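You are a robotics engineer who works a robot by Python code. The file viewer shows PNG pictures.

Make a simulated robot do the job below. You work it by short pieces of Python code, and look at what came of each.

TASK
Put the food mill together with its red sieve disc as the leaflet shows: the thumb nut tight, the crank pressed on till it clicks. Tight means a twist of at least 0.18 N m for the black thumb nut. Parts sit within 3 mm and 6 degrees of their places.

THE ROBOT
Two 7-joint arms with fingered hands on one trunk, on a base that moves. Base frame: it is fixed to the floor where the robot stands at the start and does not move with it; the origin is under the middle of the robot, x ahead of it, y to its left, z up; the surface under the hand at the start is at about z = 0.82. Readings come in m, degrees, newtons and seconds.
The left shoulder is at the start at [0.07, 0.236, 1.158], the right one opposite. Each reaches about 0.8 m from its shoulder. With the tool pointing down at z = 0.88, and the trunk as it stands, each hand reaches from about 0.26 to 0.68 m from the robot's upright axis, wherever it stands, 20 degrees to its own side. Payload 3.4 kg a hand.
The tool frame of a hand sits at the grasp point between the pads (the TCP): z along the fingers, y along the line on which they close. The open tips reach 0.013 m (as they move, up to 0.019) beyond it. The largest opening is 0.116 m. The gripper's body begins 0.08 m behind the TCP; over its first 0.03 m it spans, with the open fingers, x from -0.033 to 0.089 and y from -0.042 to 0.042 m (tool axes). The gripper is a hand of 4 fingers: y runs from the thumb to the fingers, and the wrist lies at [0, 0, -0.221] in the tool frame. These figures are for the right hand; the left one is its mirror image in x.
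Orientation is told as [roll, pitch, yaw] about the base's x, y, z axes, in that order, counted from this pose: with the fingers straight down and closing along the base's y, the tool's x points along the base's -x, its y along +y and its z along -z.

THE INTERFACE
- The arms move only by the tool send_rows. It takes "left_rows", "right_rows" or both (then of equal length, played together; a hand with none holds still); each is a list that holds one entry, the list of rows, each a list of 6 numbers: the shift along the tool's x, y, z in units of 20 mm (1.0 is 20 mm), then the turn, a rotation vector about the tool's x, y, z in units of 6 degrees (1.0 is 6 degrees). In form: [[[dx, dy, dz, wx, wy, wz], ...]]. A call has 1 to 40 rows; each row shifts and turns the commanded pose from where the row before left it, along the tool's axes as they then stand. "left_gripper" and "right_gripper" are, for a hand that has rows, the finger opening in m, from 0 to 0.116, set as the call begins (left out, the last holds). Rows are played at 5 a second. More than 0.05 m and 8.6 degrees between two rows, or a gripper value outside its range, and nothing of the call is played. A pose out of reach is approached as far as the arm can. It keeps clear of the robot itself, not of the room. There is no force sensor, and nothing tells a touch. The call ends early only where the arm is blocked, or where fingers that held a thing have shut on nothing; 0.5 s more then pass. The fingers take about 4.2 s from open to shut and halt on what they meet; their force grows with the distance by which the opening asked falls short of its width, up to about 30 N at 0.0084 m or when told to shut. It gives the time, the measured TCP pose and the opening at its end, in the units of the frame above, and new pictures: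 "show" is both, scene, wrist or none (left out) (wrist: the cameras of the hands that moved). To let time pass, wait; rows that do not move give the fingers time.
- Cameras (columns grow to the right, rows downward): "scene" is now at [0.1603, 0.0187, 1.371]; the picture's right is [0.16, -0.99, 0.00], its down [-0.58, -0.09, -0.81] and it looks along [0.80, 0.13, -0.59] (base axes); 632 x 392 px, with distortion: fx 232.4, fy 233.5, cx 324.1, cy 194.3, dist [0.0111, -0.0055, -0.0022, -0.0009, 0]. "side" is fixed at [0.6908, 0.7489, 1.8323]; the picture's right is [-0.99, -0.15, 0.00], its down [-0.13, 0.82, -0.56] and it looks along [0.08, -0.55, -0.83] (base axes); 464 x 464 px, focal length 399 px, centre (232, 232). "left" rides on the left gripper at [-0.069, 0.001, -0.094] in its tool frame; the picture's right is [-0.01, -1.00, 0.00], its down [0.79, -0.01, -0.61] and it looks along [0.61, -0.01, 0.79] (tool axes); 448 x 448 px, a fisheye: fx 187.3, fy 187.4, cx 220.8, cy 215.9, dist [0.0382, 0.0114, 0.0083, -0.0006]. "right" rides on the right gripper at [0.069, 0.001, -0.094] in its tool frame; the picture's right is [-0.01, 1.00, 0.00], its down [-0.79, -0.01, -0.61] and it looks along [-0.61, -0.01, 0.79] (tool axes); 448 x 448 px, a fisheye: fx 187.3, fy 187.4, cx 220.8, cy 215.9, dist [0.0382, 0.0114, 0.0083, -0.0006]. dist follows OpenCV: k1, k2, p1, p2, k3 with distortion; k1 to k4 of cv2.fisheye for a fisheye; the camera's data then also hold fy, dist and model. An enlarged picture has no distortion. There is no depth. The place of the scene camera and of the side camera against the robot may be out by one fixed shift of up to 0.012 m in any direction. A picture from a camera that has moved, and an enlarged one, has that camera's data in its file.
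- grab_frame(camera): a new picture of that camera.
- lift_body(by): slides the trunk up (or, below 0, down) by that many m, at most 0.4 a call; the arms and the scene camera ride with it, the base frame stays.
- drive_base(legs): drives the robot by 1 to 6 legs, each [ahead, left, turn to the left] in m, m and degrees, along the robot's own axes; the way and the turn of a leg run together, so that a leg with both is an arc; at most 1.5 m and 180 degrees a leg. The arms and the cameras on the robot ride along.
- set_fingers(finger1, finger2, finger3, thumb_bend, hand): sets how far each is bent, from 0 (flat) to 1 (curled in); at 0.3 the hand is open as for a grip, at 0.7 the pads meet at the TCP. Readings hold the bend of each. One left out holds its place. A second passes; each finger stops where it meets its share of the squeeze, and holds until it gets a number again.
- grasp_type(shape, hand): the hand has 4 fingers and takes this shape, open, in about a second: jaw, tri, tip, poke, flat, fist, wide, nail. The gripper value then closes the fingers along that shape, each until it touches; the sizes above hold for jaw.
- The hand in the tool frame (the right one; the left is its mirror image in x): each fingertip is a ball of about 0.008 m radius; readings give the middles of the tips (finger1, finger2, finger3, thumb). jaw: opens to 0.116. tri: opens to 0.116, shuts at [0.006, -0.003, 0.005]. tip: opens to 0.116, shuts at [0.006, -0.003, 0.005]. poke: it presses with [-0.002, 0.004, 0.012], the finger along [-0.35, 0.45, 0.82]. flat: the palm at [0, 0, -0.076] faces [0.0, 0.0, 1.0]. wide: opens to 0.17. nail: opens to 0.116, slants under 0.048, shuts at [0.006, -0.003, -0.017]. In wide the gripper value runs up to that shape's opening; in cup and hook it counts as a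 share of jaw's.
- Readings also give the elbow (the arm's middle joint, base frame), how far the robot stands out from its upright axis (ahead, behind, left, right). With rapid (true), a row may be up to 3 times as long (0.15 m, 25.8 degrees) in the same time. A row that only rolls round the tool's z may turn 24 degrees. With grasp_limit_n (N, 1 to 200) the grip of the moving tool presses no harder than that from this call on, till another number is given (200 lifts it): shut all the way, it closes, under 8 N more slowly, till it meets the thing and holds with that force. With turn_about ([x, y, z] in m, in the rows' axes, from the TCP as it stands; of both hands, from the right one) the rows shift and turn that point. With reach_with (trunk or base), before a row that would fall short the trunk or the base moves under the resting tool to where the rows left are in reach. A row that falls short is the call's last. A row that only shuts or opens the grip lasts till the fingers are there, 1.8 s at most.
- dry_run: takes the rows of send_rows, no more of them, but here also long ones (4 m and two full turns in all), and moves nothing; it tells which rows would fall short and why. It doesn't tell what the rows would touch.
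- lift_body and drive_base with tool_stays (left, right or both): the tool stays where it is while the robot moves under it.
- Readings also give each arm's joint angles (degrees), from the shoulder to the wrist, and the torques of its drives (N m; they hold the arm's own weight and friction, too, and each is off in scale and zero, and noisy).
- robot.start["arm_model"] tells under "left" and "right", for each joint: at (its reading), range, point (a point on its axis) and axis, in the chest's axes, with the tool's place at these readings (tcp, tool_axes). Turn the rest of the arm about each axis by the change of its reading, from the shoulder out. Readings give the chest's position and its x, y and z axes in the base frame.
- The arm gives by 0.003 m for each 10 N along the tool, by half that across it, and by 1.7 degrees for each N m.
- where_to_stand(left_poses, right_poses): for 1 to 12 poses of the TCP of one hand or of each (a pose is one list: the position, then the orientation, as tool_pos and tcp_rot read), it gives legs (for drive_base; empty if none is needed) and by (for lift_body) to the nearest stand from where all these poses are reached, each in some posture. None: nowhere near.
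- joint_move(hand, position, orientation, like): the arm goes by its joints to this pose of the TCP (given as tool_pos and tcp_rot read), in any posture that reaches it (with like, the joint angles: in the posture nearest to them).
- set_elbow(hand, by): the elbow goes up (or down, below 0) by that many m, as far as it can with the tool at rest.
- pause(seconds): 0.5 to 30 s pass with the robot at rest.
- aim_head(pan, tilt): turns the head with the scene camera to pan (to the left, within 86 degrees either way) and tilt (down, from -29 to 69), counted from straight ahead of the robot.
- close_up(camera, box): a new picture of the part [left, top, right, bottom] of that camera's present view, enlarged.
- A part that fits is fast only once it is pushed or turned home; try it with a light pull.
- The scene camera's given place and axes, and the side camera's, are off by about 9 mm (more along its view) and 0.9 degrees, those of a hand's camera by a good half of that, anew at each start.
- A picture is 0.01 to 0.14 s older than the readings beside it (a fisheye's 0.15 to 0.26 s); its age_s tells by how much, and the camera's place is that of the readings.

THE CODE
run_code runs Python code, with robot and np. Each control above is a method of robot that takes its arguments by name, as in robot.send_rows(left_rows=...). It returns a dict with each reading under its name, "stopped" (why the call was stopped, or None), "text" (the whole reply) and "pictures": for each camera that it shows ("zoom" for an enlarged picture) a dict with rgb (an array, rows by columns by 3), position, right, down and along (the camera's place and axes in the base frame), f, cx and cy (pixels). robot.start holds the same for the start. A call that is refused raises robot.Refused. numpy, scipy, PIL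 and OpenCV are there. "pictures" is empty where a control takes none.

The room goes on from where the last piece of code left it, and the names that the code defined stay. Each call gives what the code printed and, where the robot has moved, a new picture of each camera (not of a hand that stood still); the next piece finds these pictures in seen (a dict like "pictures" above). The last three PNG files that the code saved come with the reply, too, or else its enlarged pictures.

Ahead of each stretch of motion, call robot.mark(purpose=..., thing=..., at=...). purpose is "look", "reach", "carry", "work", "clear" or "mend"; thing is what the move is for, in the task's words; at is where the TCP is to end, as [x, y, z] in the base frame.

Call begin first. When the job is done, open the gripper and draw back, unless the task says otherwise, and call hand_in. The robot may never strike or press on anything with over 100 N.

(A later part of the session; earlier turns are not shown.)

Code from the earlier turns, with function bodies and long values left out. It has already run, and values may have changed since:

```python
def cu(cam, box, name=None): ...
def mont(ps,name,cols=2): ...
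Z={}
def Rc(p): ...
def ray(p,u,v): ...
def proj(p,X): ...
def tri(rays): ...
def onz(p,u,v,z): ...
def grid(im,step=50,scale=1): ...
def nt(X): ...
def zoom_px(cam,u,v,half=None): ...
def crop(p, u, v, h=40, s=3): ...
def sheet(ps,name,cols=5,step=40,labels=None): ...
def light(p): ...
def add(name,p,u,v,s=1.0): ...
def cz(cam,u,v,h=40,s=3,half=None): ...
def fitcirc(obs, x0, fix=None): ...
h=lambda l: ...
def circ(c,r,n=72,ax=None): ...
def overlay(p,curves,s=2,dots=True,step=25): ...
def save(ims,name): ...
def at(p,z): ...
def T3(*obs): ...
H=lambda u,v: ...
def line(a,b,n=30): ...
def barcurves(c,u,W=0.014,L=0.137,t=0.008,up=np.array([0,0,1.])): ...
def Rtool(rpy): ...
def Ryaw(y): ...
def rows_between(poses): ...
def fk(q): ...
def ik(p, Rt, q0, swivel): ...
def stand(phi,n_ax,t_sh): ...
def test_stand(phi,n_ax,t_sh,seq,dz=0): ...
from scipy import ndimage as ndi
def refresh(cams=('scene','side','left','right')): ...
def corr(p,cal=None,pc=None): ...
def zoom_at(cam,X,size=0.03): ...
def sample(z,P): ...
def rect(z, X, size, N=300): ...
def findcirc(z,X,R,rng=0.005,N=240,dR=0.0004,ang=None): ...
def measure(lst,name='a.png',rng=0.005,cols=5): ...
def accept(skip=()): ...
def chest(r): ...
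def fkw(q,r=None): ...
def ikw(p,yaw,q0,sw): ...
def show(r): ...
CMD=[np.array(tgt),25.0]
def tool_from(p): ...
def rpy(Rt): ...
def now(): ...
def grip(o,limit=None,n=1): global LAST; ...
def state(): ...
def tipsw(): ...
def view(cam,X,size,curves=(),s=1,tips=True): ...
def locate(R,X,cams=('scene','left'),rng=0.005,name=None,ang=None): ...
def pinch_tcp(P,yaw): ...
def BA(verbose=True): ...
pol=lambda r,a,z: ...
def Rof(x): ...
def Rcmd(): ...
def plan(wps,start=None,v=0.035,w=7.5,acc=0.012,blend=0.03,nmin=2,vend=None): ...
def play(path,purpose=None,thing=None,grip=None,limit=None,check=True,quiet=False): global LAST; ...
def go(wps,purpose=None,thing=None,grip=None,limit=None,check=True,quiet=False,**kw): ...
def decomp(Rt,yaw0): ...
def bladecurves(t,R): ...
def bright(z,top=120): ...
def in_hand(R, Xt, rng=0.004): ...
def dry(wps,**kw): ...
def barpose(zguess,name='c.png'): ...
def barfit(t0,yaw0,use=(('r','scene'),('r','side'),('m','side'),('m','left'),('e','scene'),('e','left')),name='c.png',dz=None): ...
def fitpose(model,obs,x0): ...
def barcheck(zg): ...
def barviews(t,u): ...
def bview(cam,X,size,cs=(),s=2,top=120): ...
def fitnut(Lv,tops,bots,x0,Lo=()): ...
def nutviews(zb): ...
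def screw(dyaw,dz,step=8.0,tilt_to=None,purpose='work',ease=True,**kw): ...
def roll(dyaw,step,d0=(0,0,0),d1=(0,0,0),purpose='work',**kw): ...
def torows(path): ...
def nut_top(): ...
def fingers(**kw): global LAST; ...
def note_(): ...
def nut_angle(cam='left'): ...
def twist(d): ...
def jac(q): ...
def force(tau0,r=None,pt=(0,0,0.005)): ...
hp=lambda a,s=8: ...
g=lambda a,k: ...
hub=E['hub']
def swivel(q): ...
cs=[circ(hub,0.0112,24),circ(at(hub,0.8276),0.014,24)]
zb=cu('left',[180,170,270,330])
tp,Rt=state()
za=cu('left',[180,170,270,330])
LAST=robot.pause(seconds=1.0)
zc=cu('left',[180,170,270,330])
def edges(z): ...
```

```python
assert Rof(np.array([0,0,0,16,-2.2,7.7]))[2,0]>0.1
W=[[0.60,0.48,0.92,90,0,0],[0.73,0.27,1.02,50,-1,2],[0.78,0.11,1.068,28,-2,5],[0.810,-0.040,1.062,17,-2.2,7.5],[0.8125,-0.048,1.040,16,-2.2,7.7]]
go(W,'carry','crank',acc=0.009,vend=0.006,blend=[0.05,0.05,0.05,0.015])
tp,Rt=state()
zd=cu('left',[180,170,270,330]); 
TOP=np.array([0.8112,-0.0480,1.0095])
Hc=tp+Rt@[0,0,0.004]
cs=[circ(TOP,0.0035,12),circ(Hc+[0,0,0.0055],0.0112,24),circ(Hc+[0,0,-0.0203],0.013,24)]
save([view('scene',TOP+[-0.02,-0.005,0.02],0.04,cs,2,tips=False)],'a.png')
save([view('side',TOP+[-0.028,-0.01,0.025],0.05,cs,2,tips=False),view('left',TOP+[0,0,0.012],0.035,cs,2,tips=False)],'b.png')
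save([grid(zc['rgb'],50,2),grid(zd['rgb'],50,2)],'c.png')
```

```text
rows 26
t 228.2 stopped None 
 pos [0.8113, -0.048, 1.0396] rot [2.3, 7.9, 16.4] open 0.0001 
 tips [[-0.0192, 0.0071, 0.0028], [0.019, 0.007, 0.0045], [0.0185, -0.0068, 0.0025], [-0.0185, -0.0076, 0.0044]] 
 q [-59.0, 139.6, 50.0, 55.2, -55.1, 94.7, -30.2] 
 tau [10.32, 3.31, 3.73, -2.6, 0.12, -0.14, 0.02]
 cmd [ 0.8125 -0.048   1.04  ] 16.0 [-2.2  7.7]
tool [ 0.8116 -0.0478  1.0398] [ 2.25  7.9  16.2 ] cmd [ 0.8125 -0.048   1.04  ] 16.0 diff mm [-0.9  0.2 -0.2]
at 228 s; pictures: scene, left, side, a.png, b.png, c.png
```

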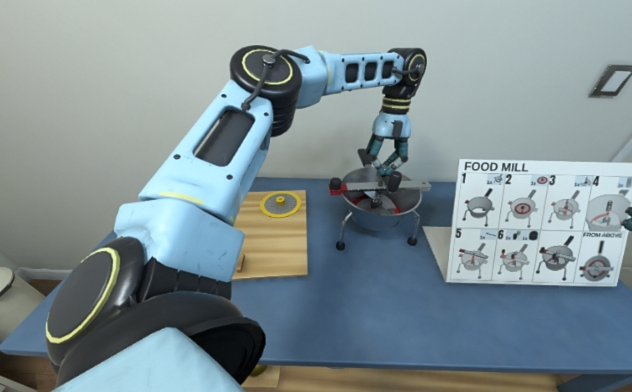

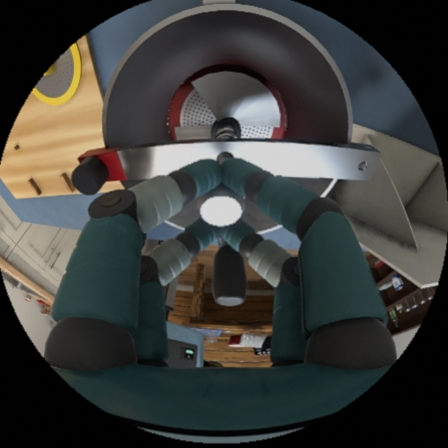

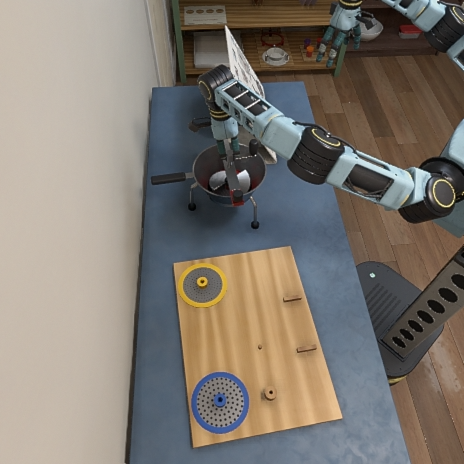

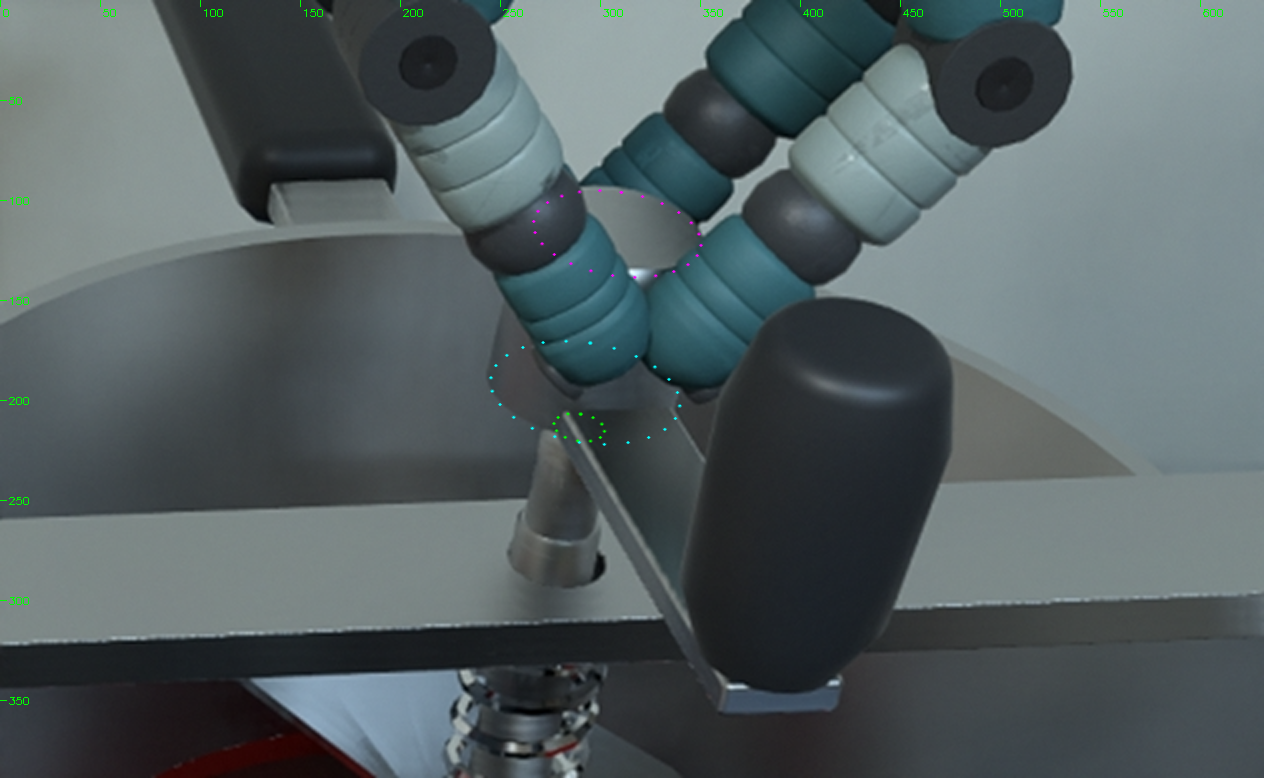

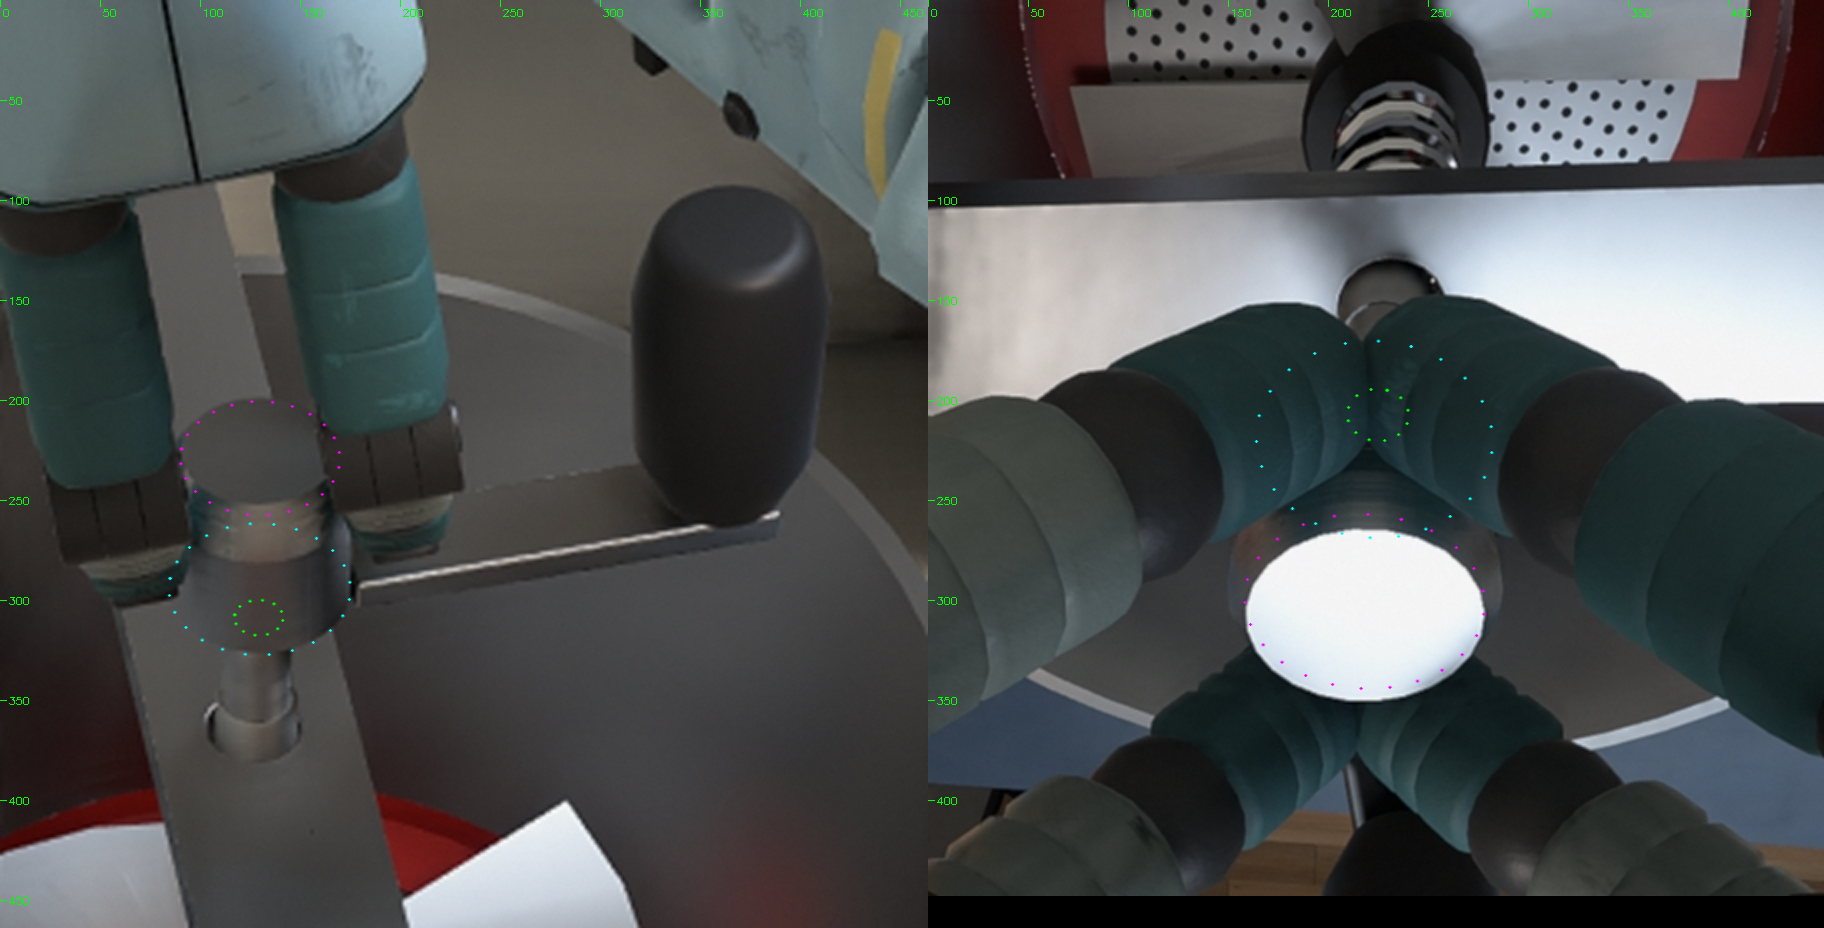

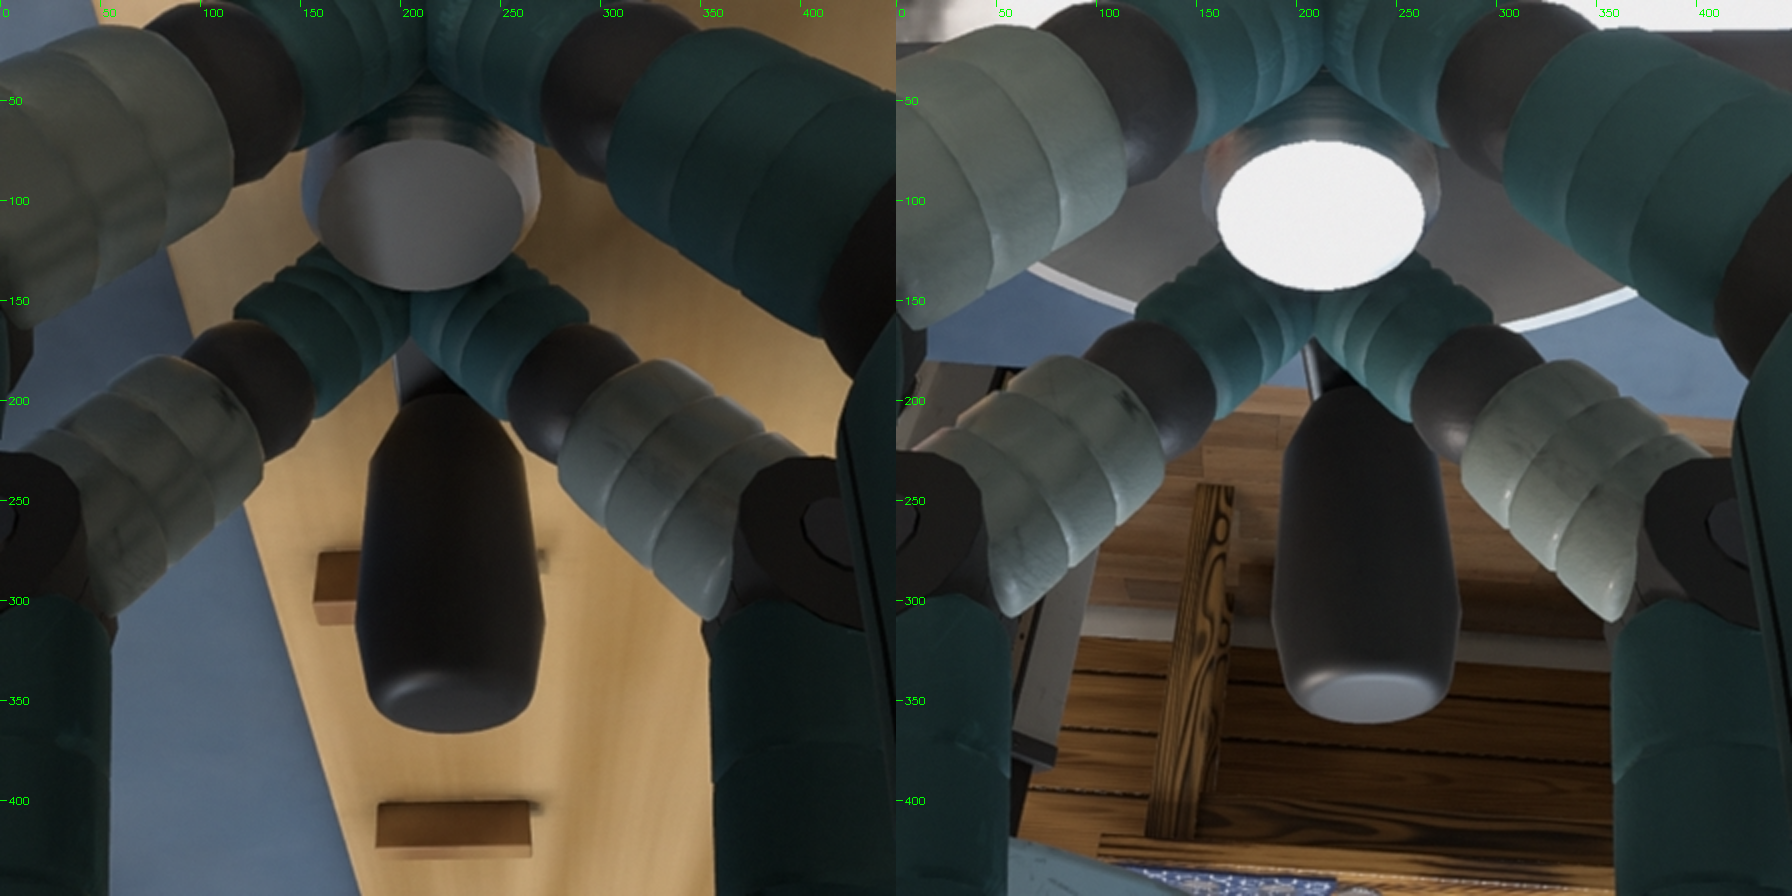

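```python
zs_,zd_=Z['v_scene'],Z['v_side']
def T(a,b):
    r=T3((zs_,H(*a)),(zd_,H(*b))); print(r); return r[0] if isinstance(r,tuple) else r
e1=T((724,684),(778,513)); e0=T((567,413),(360,584)); kt=T((852,345),(732,236)); ht=T((615,229),(258,452))
d=e1-e0; print('arm heading',np.degrees(np.arctan2(d[1],d[0]))%360,'slope',np.degrees(np.arcsin(d[2]/np.linalg.norm(d))),np.linalg.norm(d))
d=kt-ht; print('knob-hub heading',np.degrees(np.arctan2(d[1],d[0]))%360,d[2],np.linalg.norm(d[:2]))
cs=[np.vstack([circ(TOP,0.0035,12),circ(at(TOP,0.9925),0.006,16),circ(at(TOP,0.9857),0.006,16)]),circ(ht,0.0112,24),circ(ht-[0,0,0.0258],0.013,36)]
save([bview('scene',TOP+[0,0,0.006],0.022,cs,2,top=170)],'a.png')
save([bview('side',TOP+[0,0,0.006],0.026,cs,2,top=150)],'b.png')
```

```text
(array([ 0.7389, -0.0683,  1.0216]), [0.0002, 0.0002])
(array([ 0.7961, -0.0454,  1.0211]), [0.0001, 0.0001])
(array([ 0.7487, -0.0747,  1.0671]), [0.0003, 0.0003])
(array([ 0.8112, -0.0477,  1.0421]), [0.0003, 0.0003])
arm heading 201.81424464947634 slope 0.426458054163914 0.06161506758472285
knob-hub heading 203.40015888467673 0.0249763474091671 0.06804559164342475
at 228 s; pictures: a.png, b.png
```

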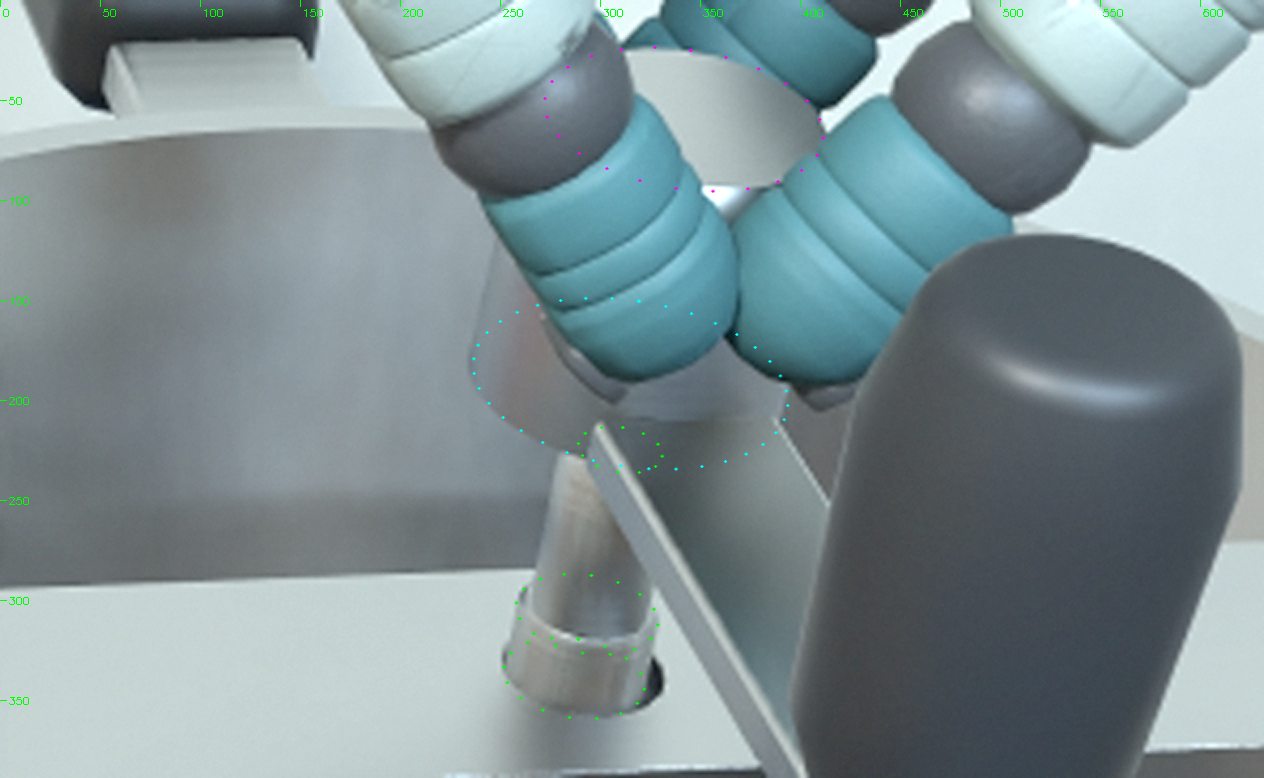

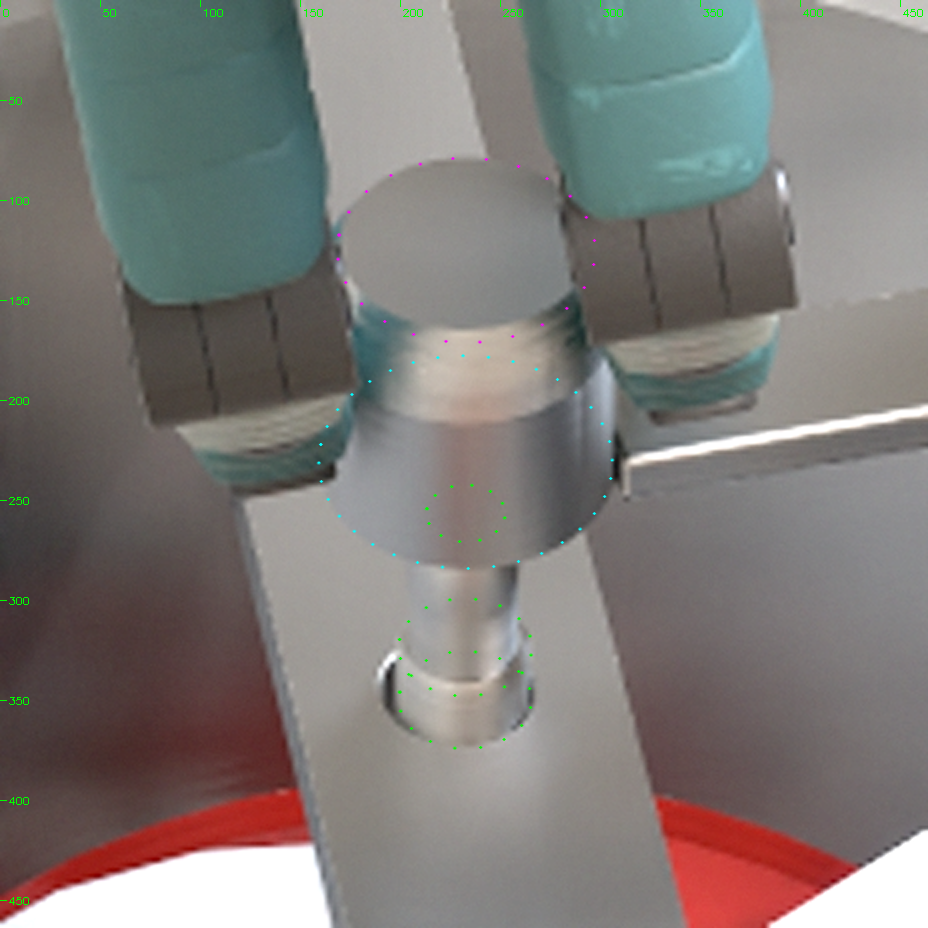

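```python
go([[0.8125,-0.0483,1.0355,12.7,-2.6,7.5],[0.8125,-0.0483,1.027]],'carry','crank',v=0.004,acc=0.003,blend=0.002,w=3)
def look_crank(zexp):
    global zs_,zd_
    tp,Rt=state(); h=np.array(at(TOP,zexp))
    cs=[np.vstack([circ(at(TOP,0.9945),0.006,16),circ(at(TOP,0.9857),0.006,16)]),circ(h,0.0108,24),circ(h-[0,0,0.0262],0.013,36)]
    save([bview('scene',TOP+[-0.01,-0.005,0.0],0.028,cs,2,top=170)],'a.png')
    save([bview('side',TOP+[-0.028,-0.01,0.012],0.045,cs,2,top=170),grid(cu('left',[180,150,270,330])['rgb'],50,2)],'b.png')
    zs_,zd_=Z['v_scene'],Z['v_side']
look_crank(1.0425-0.013); TAU0=np.array(LAST['left_joint torques'])
```

```text
rows 5
t 230.0 stopped None 
 pos [0.8119, -0.0471, 1.0259] rot [2.7, 7.6, 13.2] open 0.0001 
 tips [[-0.0192, 0.0071, 0.0028], [0.019, 0.007, 0.0045], [0.0185, -0.0068, 0.0025], [-0.0185, -0.0076, 0.0044]] 
 q [-60.1, 139.7, 49.6, 56.0, -55.8, 93.2, -33.0] 
 tau [10.69, 3.95, 3.9, -2.92, 0.14, -0.07, -0.01]
 cmd [ 0.8125 -0.0483  1.027 ] 12.7 [-2.6  7.5]
tool [ 0.8127 -0.0487  1.024 ] [ 2.73  7.51 13.  ] cmd [ 0.8125 -0.0483  1.027 ] 12.7 diff mm [ 0.2 -0.4 -3. ]
at 230 s; pictures: scene, left, side, a.png, b.png
```

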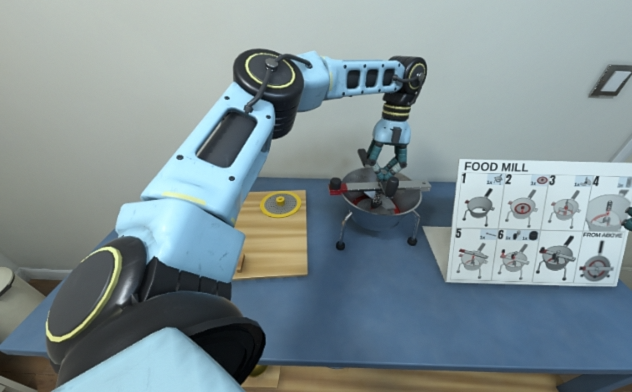

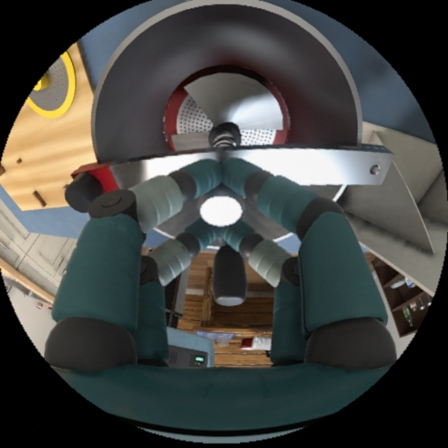

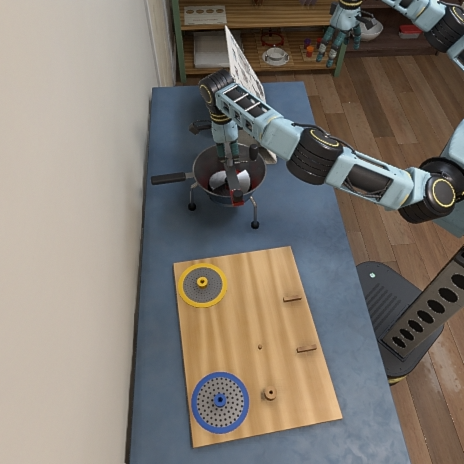

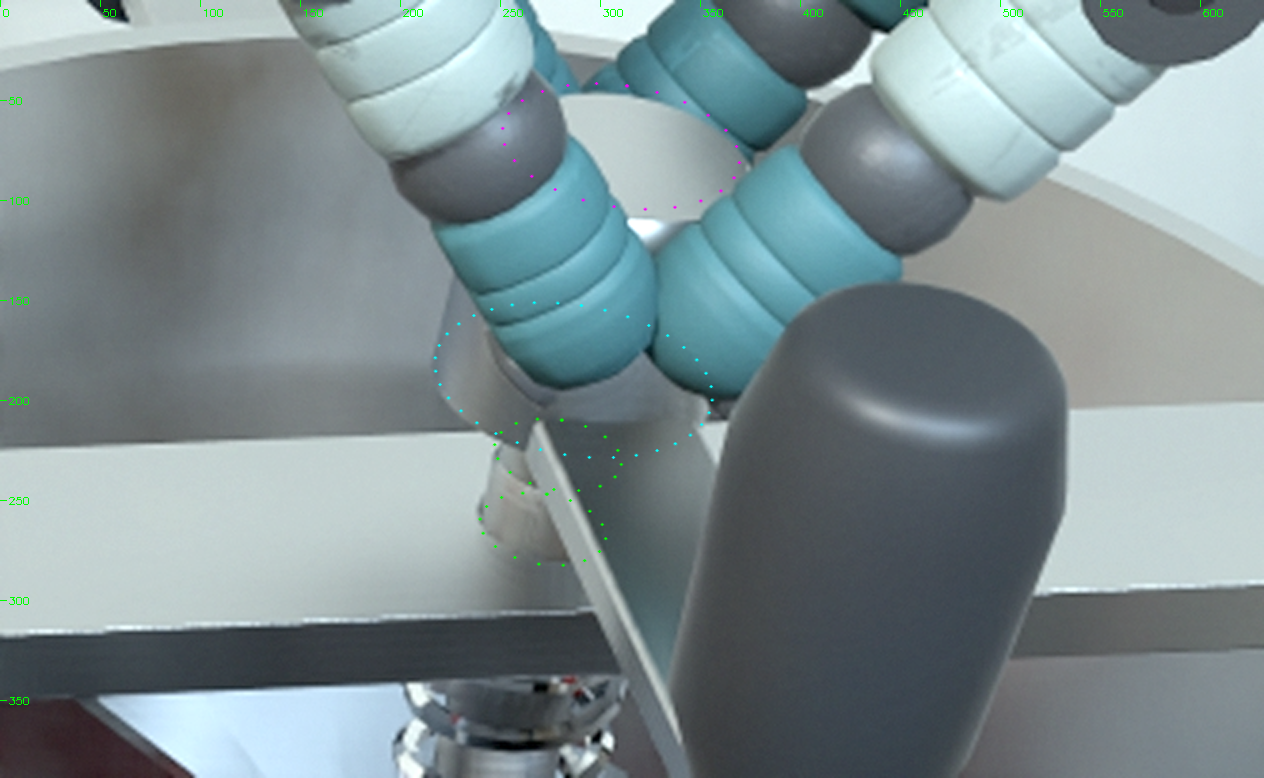

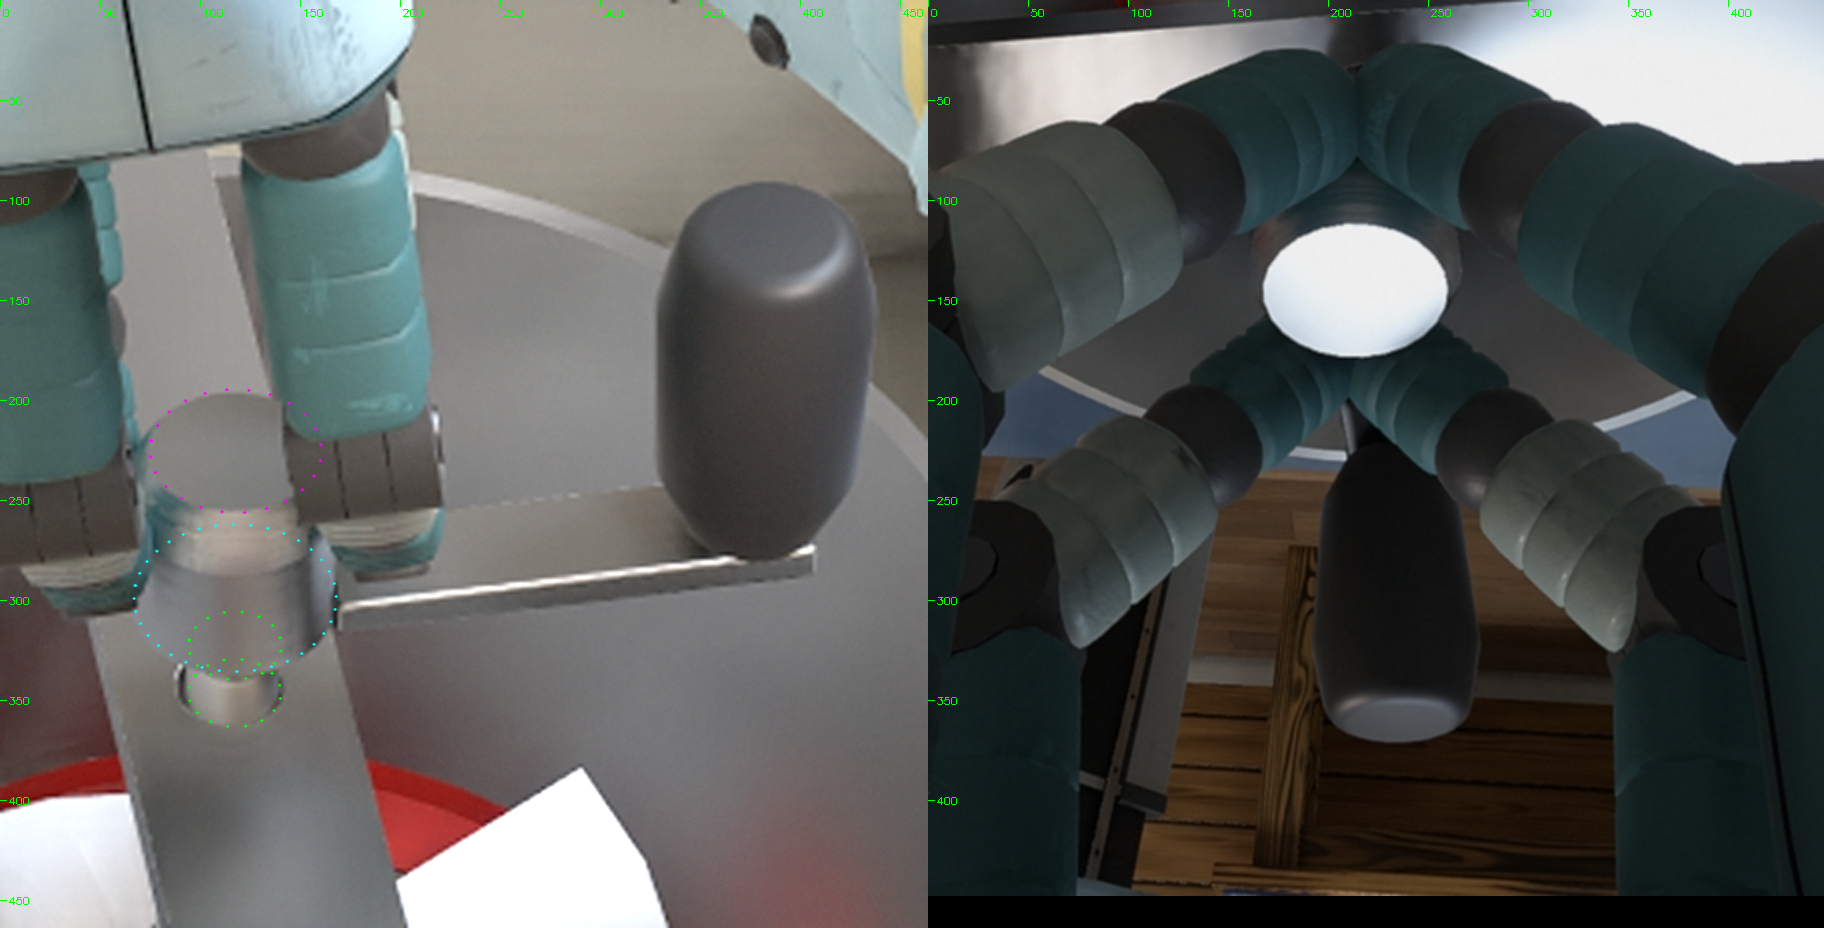

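```python
kt=T((913,349),(765,236)); d=kt-TOP; print('knob heading',np.degrees(np.arctan2(d[1],d[0]))%360)
go([[0.8125,-0.0481,1.0188]],'work','crank',v=0.004,acc=0.004)
force(TAU0)
look_crank(1.0207)
```

```text
(array([ 0.7479, -0.0716,  1.0529]), [0.0005, 0.0005])
knob heading 200.40097140781032
rows 4
t 231.2 stopped None 
 pos [0.8125, -0.0486, 1.0183] rot [2.7, 7.6, 13.2] open 0.0001 
 tips [[-0.0192, 0.0071, 0.0028], [0.019, 0.007, 0.0045], [0.0185, -0.0068, 0.0025], [-0.0185, -0.0076, 0.0044]] 
 q [-60.5, 139.3, 49.3, 56.9, -55.8, 92.2, -32.8] 
 tau [10.83, 3.16, 3.73, -2.59, 0.17, -0.14, 0.03]
 cmd [ 0.8125 -0.0481  1.0188] 12.7 [-2.6  7.5]
  hand exerts F base [ 0.  -0.2 -0.6] tool [-0.1 -0.2  0.6] Mz 0.041 res [ 0.42 -0.77 -0.06  0.27  0.02 -0.02 -0.  ]
tool [ 0.8122 -0.049   1.018 ] [ 2.76  7.56 12.99] cmd [ 0.8125 -0.0481  1.0188] 12.7 diff mm [-0.3 -0.9 -0.8]
at 231 s; pictures: scene, left, side, a.png, b.png
```

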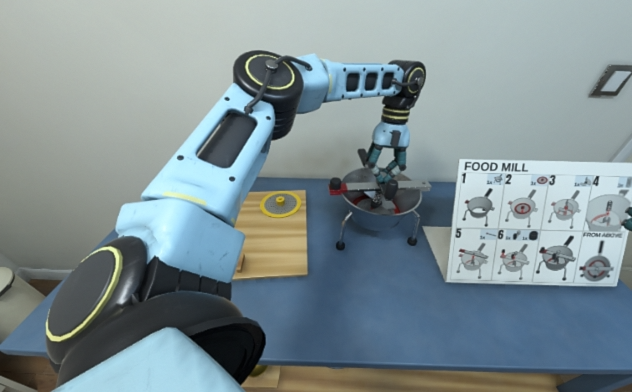

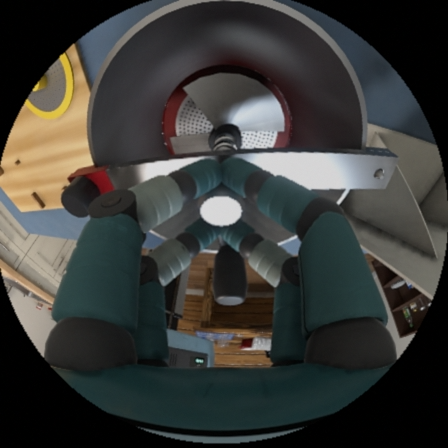

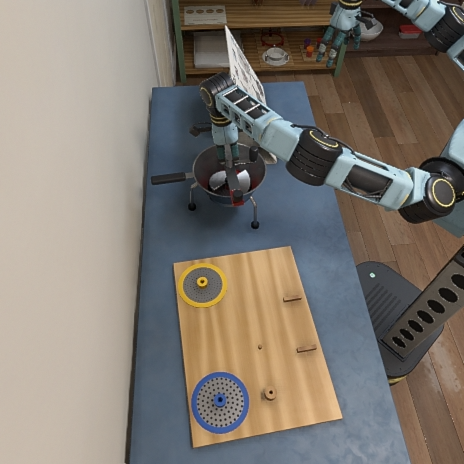

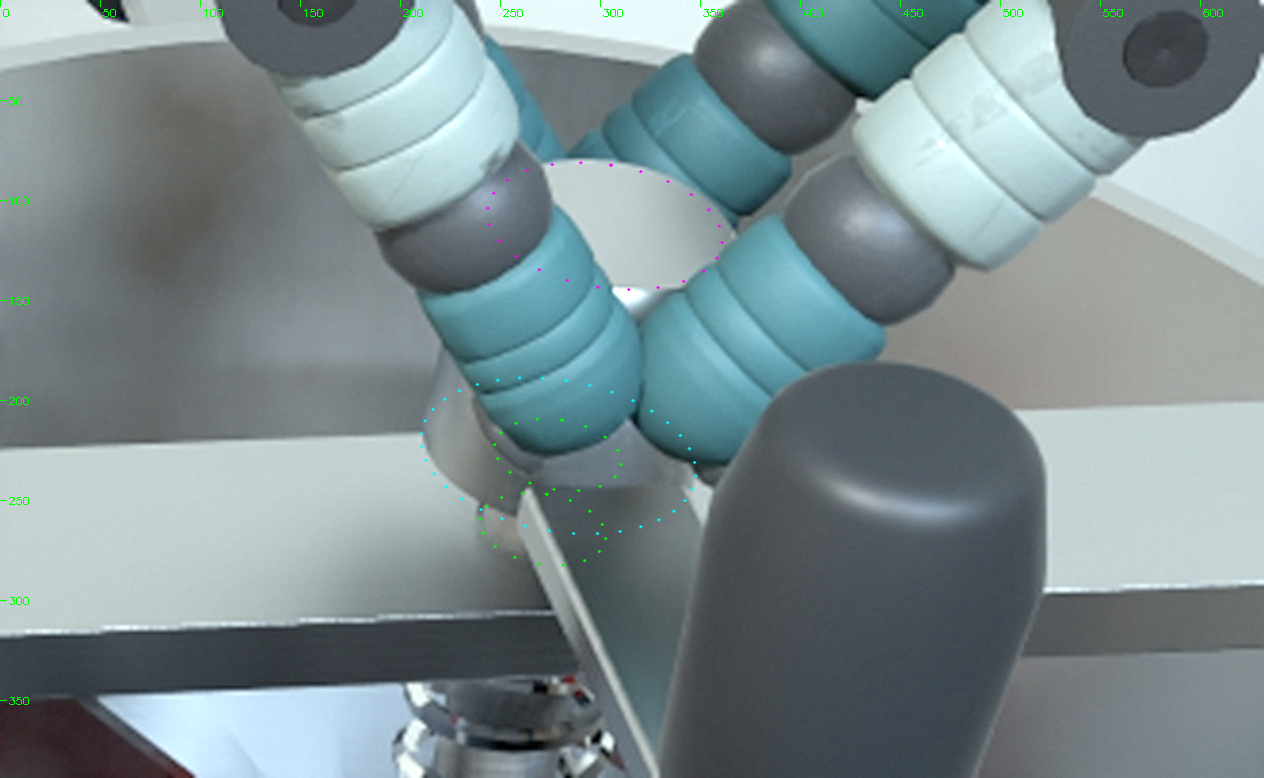

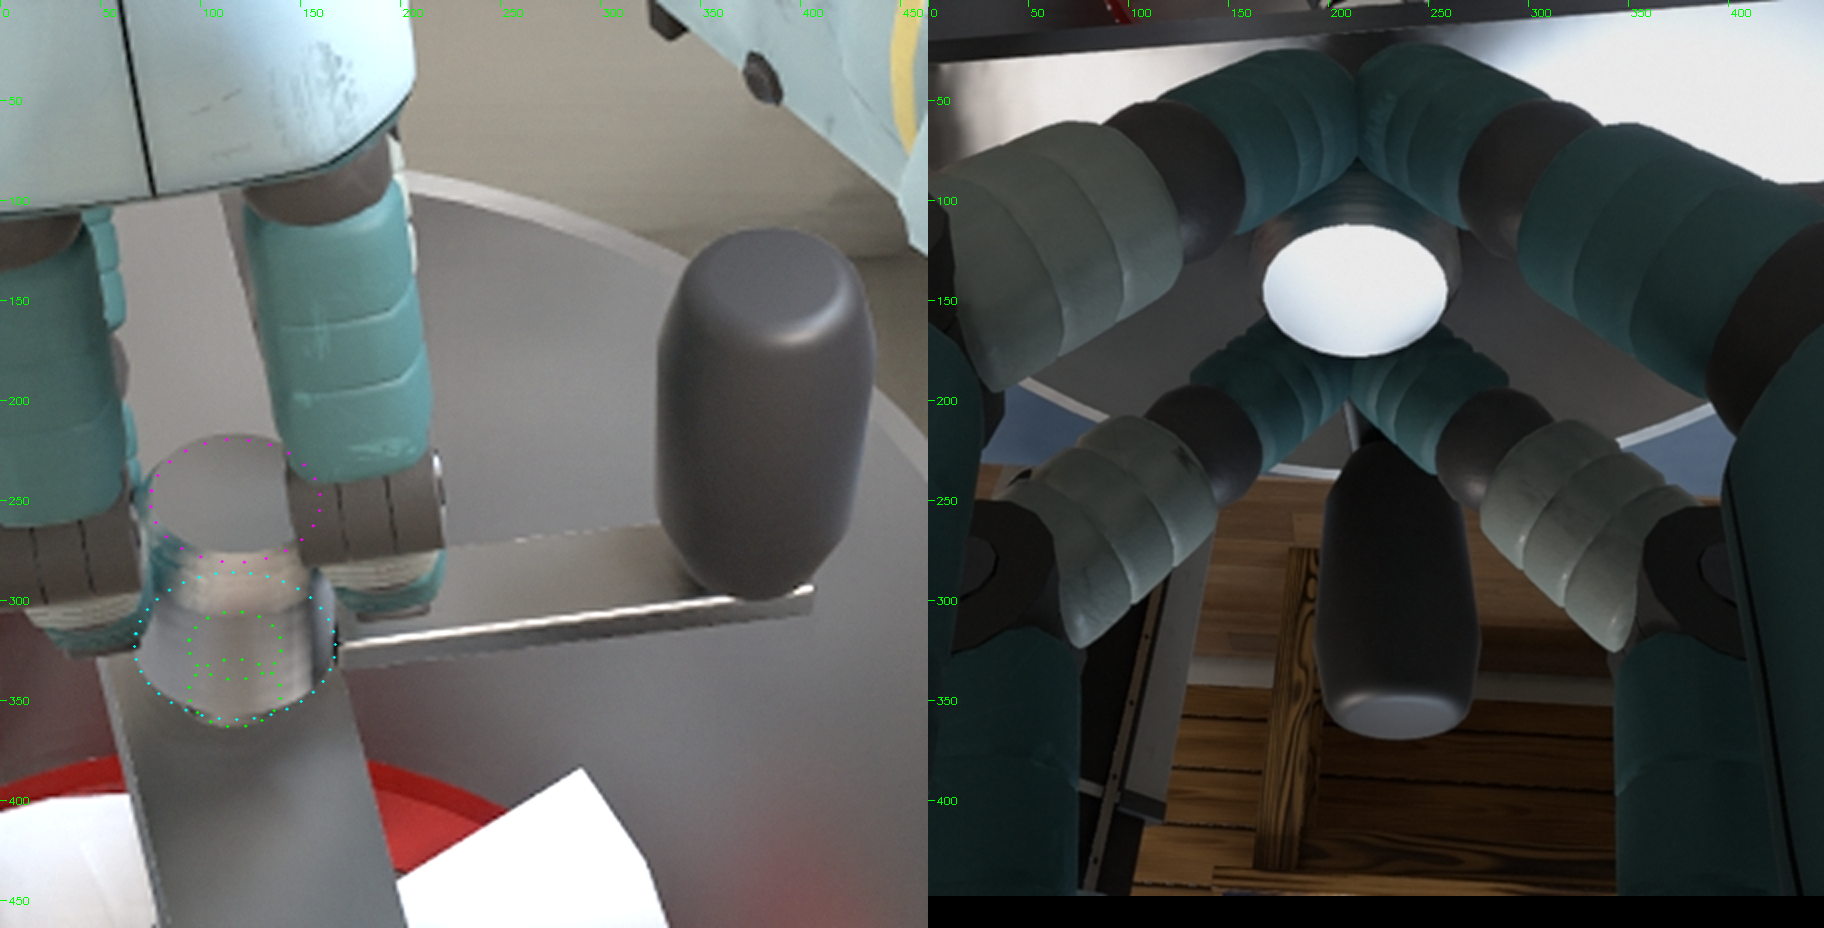

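```python
PP=[0.8112+0.019*np.cos(np.radians(14))+0.0006,-0.048+0.019*np.sin(np.radians(14))+0.0003]
W=[[0.8125,-0.0481,1.0425,13,-1,3],[PP[0],PP[1],1.0425,14,0,0]]
print(dry(W+[[PP[0],PP[1],1.015]]))
robot.mark(purpose='clear',thing='crank',at=[float(v) for v in CMD[0]])
fingers(finger1=0.58,finger2=0.58,finger3=0.58,thumb_bend=0.58)
go(W,'reach','crank',grip=0.0,limit=200,blend=0.004,acc=0.008)
look_crank(1.0207); TAU0=np.array(LAST['left_joint torques']); print(tipsw())
```

```text
(5, 'every row is in reach')
t 232.1 stopped None 
 pos [0.8123, -0.0486, 1.0182] rot [2.7, 7.7, 13.2] open 0.0388 
 tips [[-0.0194, 0.027, 0.005], [0.0183, 0.026, 0.0043], [0.0187, -0.0278, 0.005], [-0.0194, -0.0267, 0.0047]] 
 q [-60.5, 139.3, 49.3, 56.9, -55.8, 92.2, -32.8] 
 tau [10.49, 3.76, 3.84, -2.89, 0.11, -0.08, 0.01]
 bend [0.57, 0.57, 0.57, 0.57]
rows 5
t 233.8 stopped None 
 pos [0.8296, -0.0425, 1.042] rot [0.1, 0.0, 14.1] open 0.0001 
 tips [[-0.0198, 0.0075, 0.005], [0.0185, 0.0108, 0.0045], [0.019, -0.0111, 0.0054], [-0.0185, -0.0061, 0.0051]] 
 q [-55.2, 137.4, 47.6, 61.4, -60.2, 88.0, -30.0] 
 tau [10.05, 4.75, 4.0, -3.08, -0.01, -0.19, 0.0]
 cmd [ 0.8302 -0.0431  1.0425] 14.0 [0. 0.]
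tool [ 0.8282 -0.0436  1.0407] [ 0.19  0.18 13.98] cmd [ 0.8302 -0.0431  1.0425] 14.0 diff mm [-2.  -0.5 -1.8]
[[ 0.8456 -0.0315  1.0357]
 [ 0.8076 -0.0376  1.0363]
 [ 0.8124 -0.059   1.0353]
 [ 0.8476 -0.045   1.0355]]
at 234 s; pictures: scene, left, side, a.png, b.png
```

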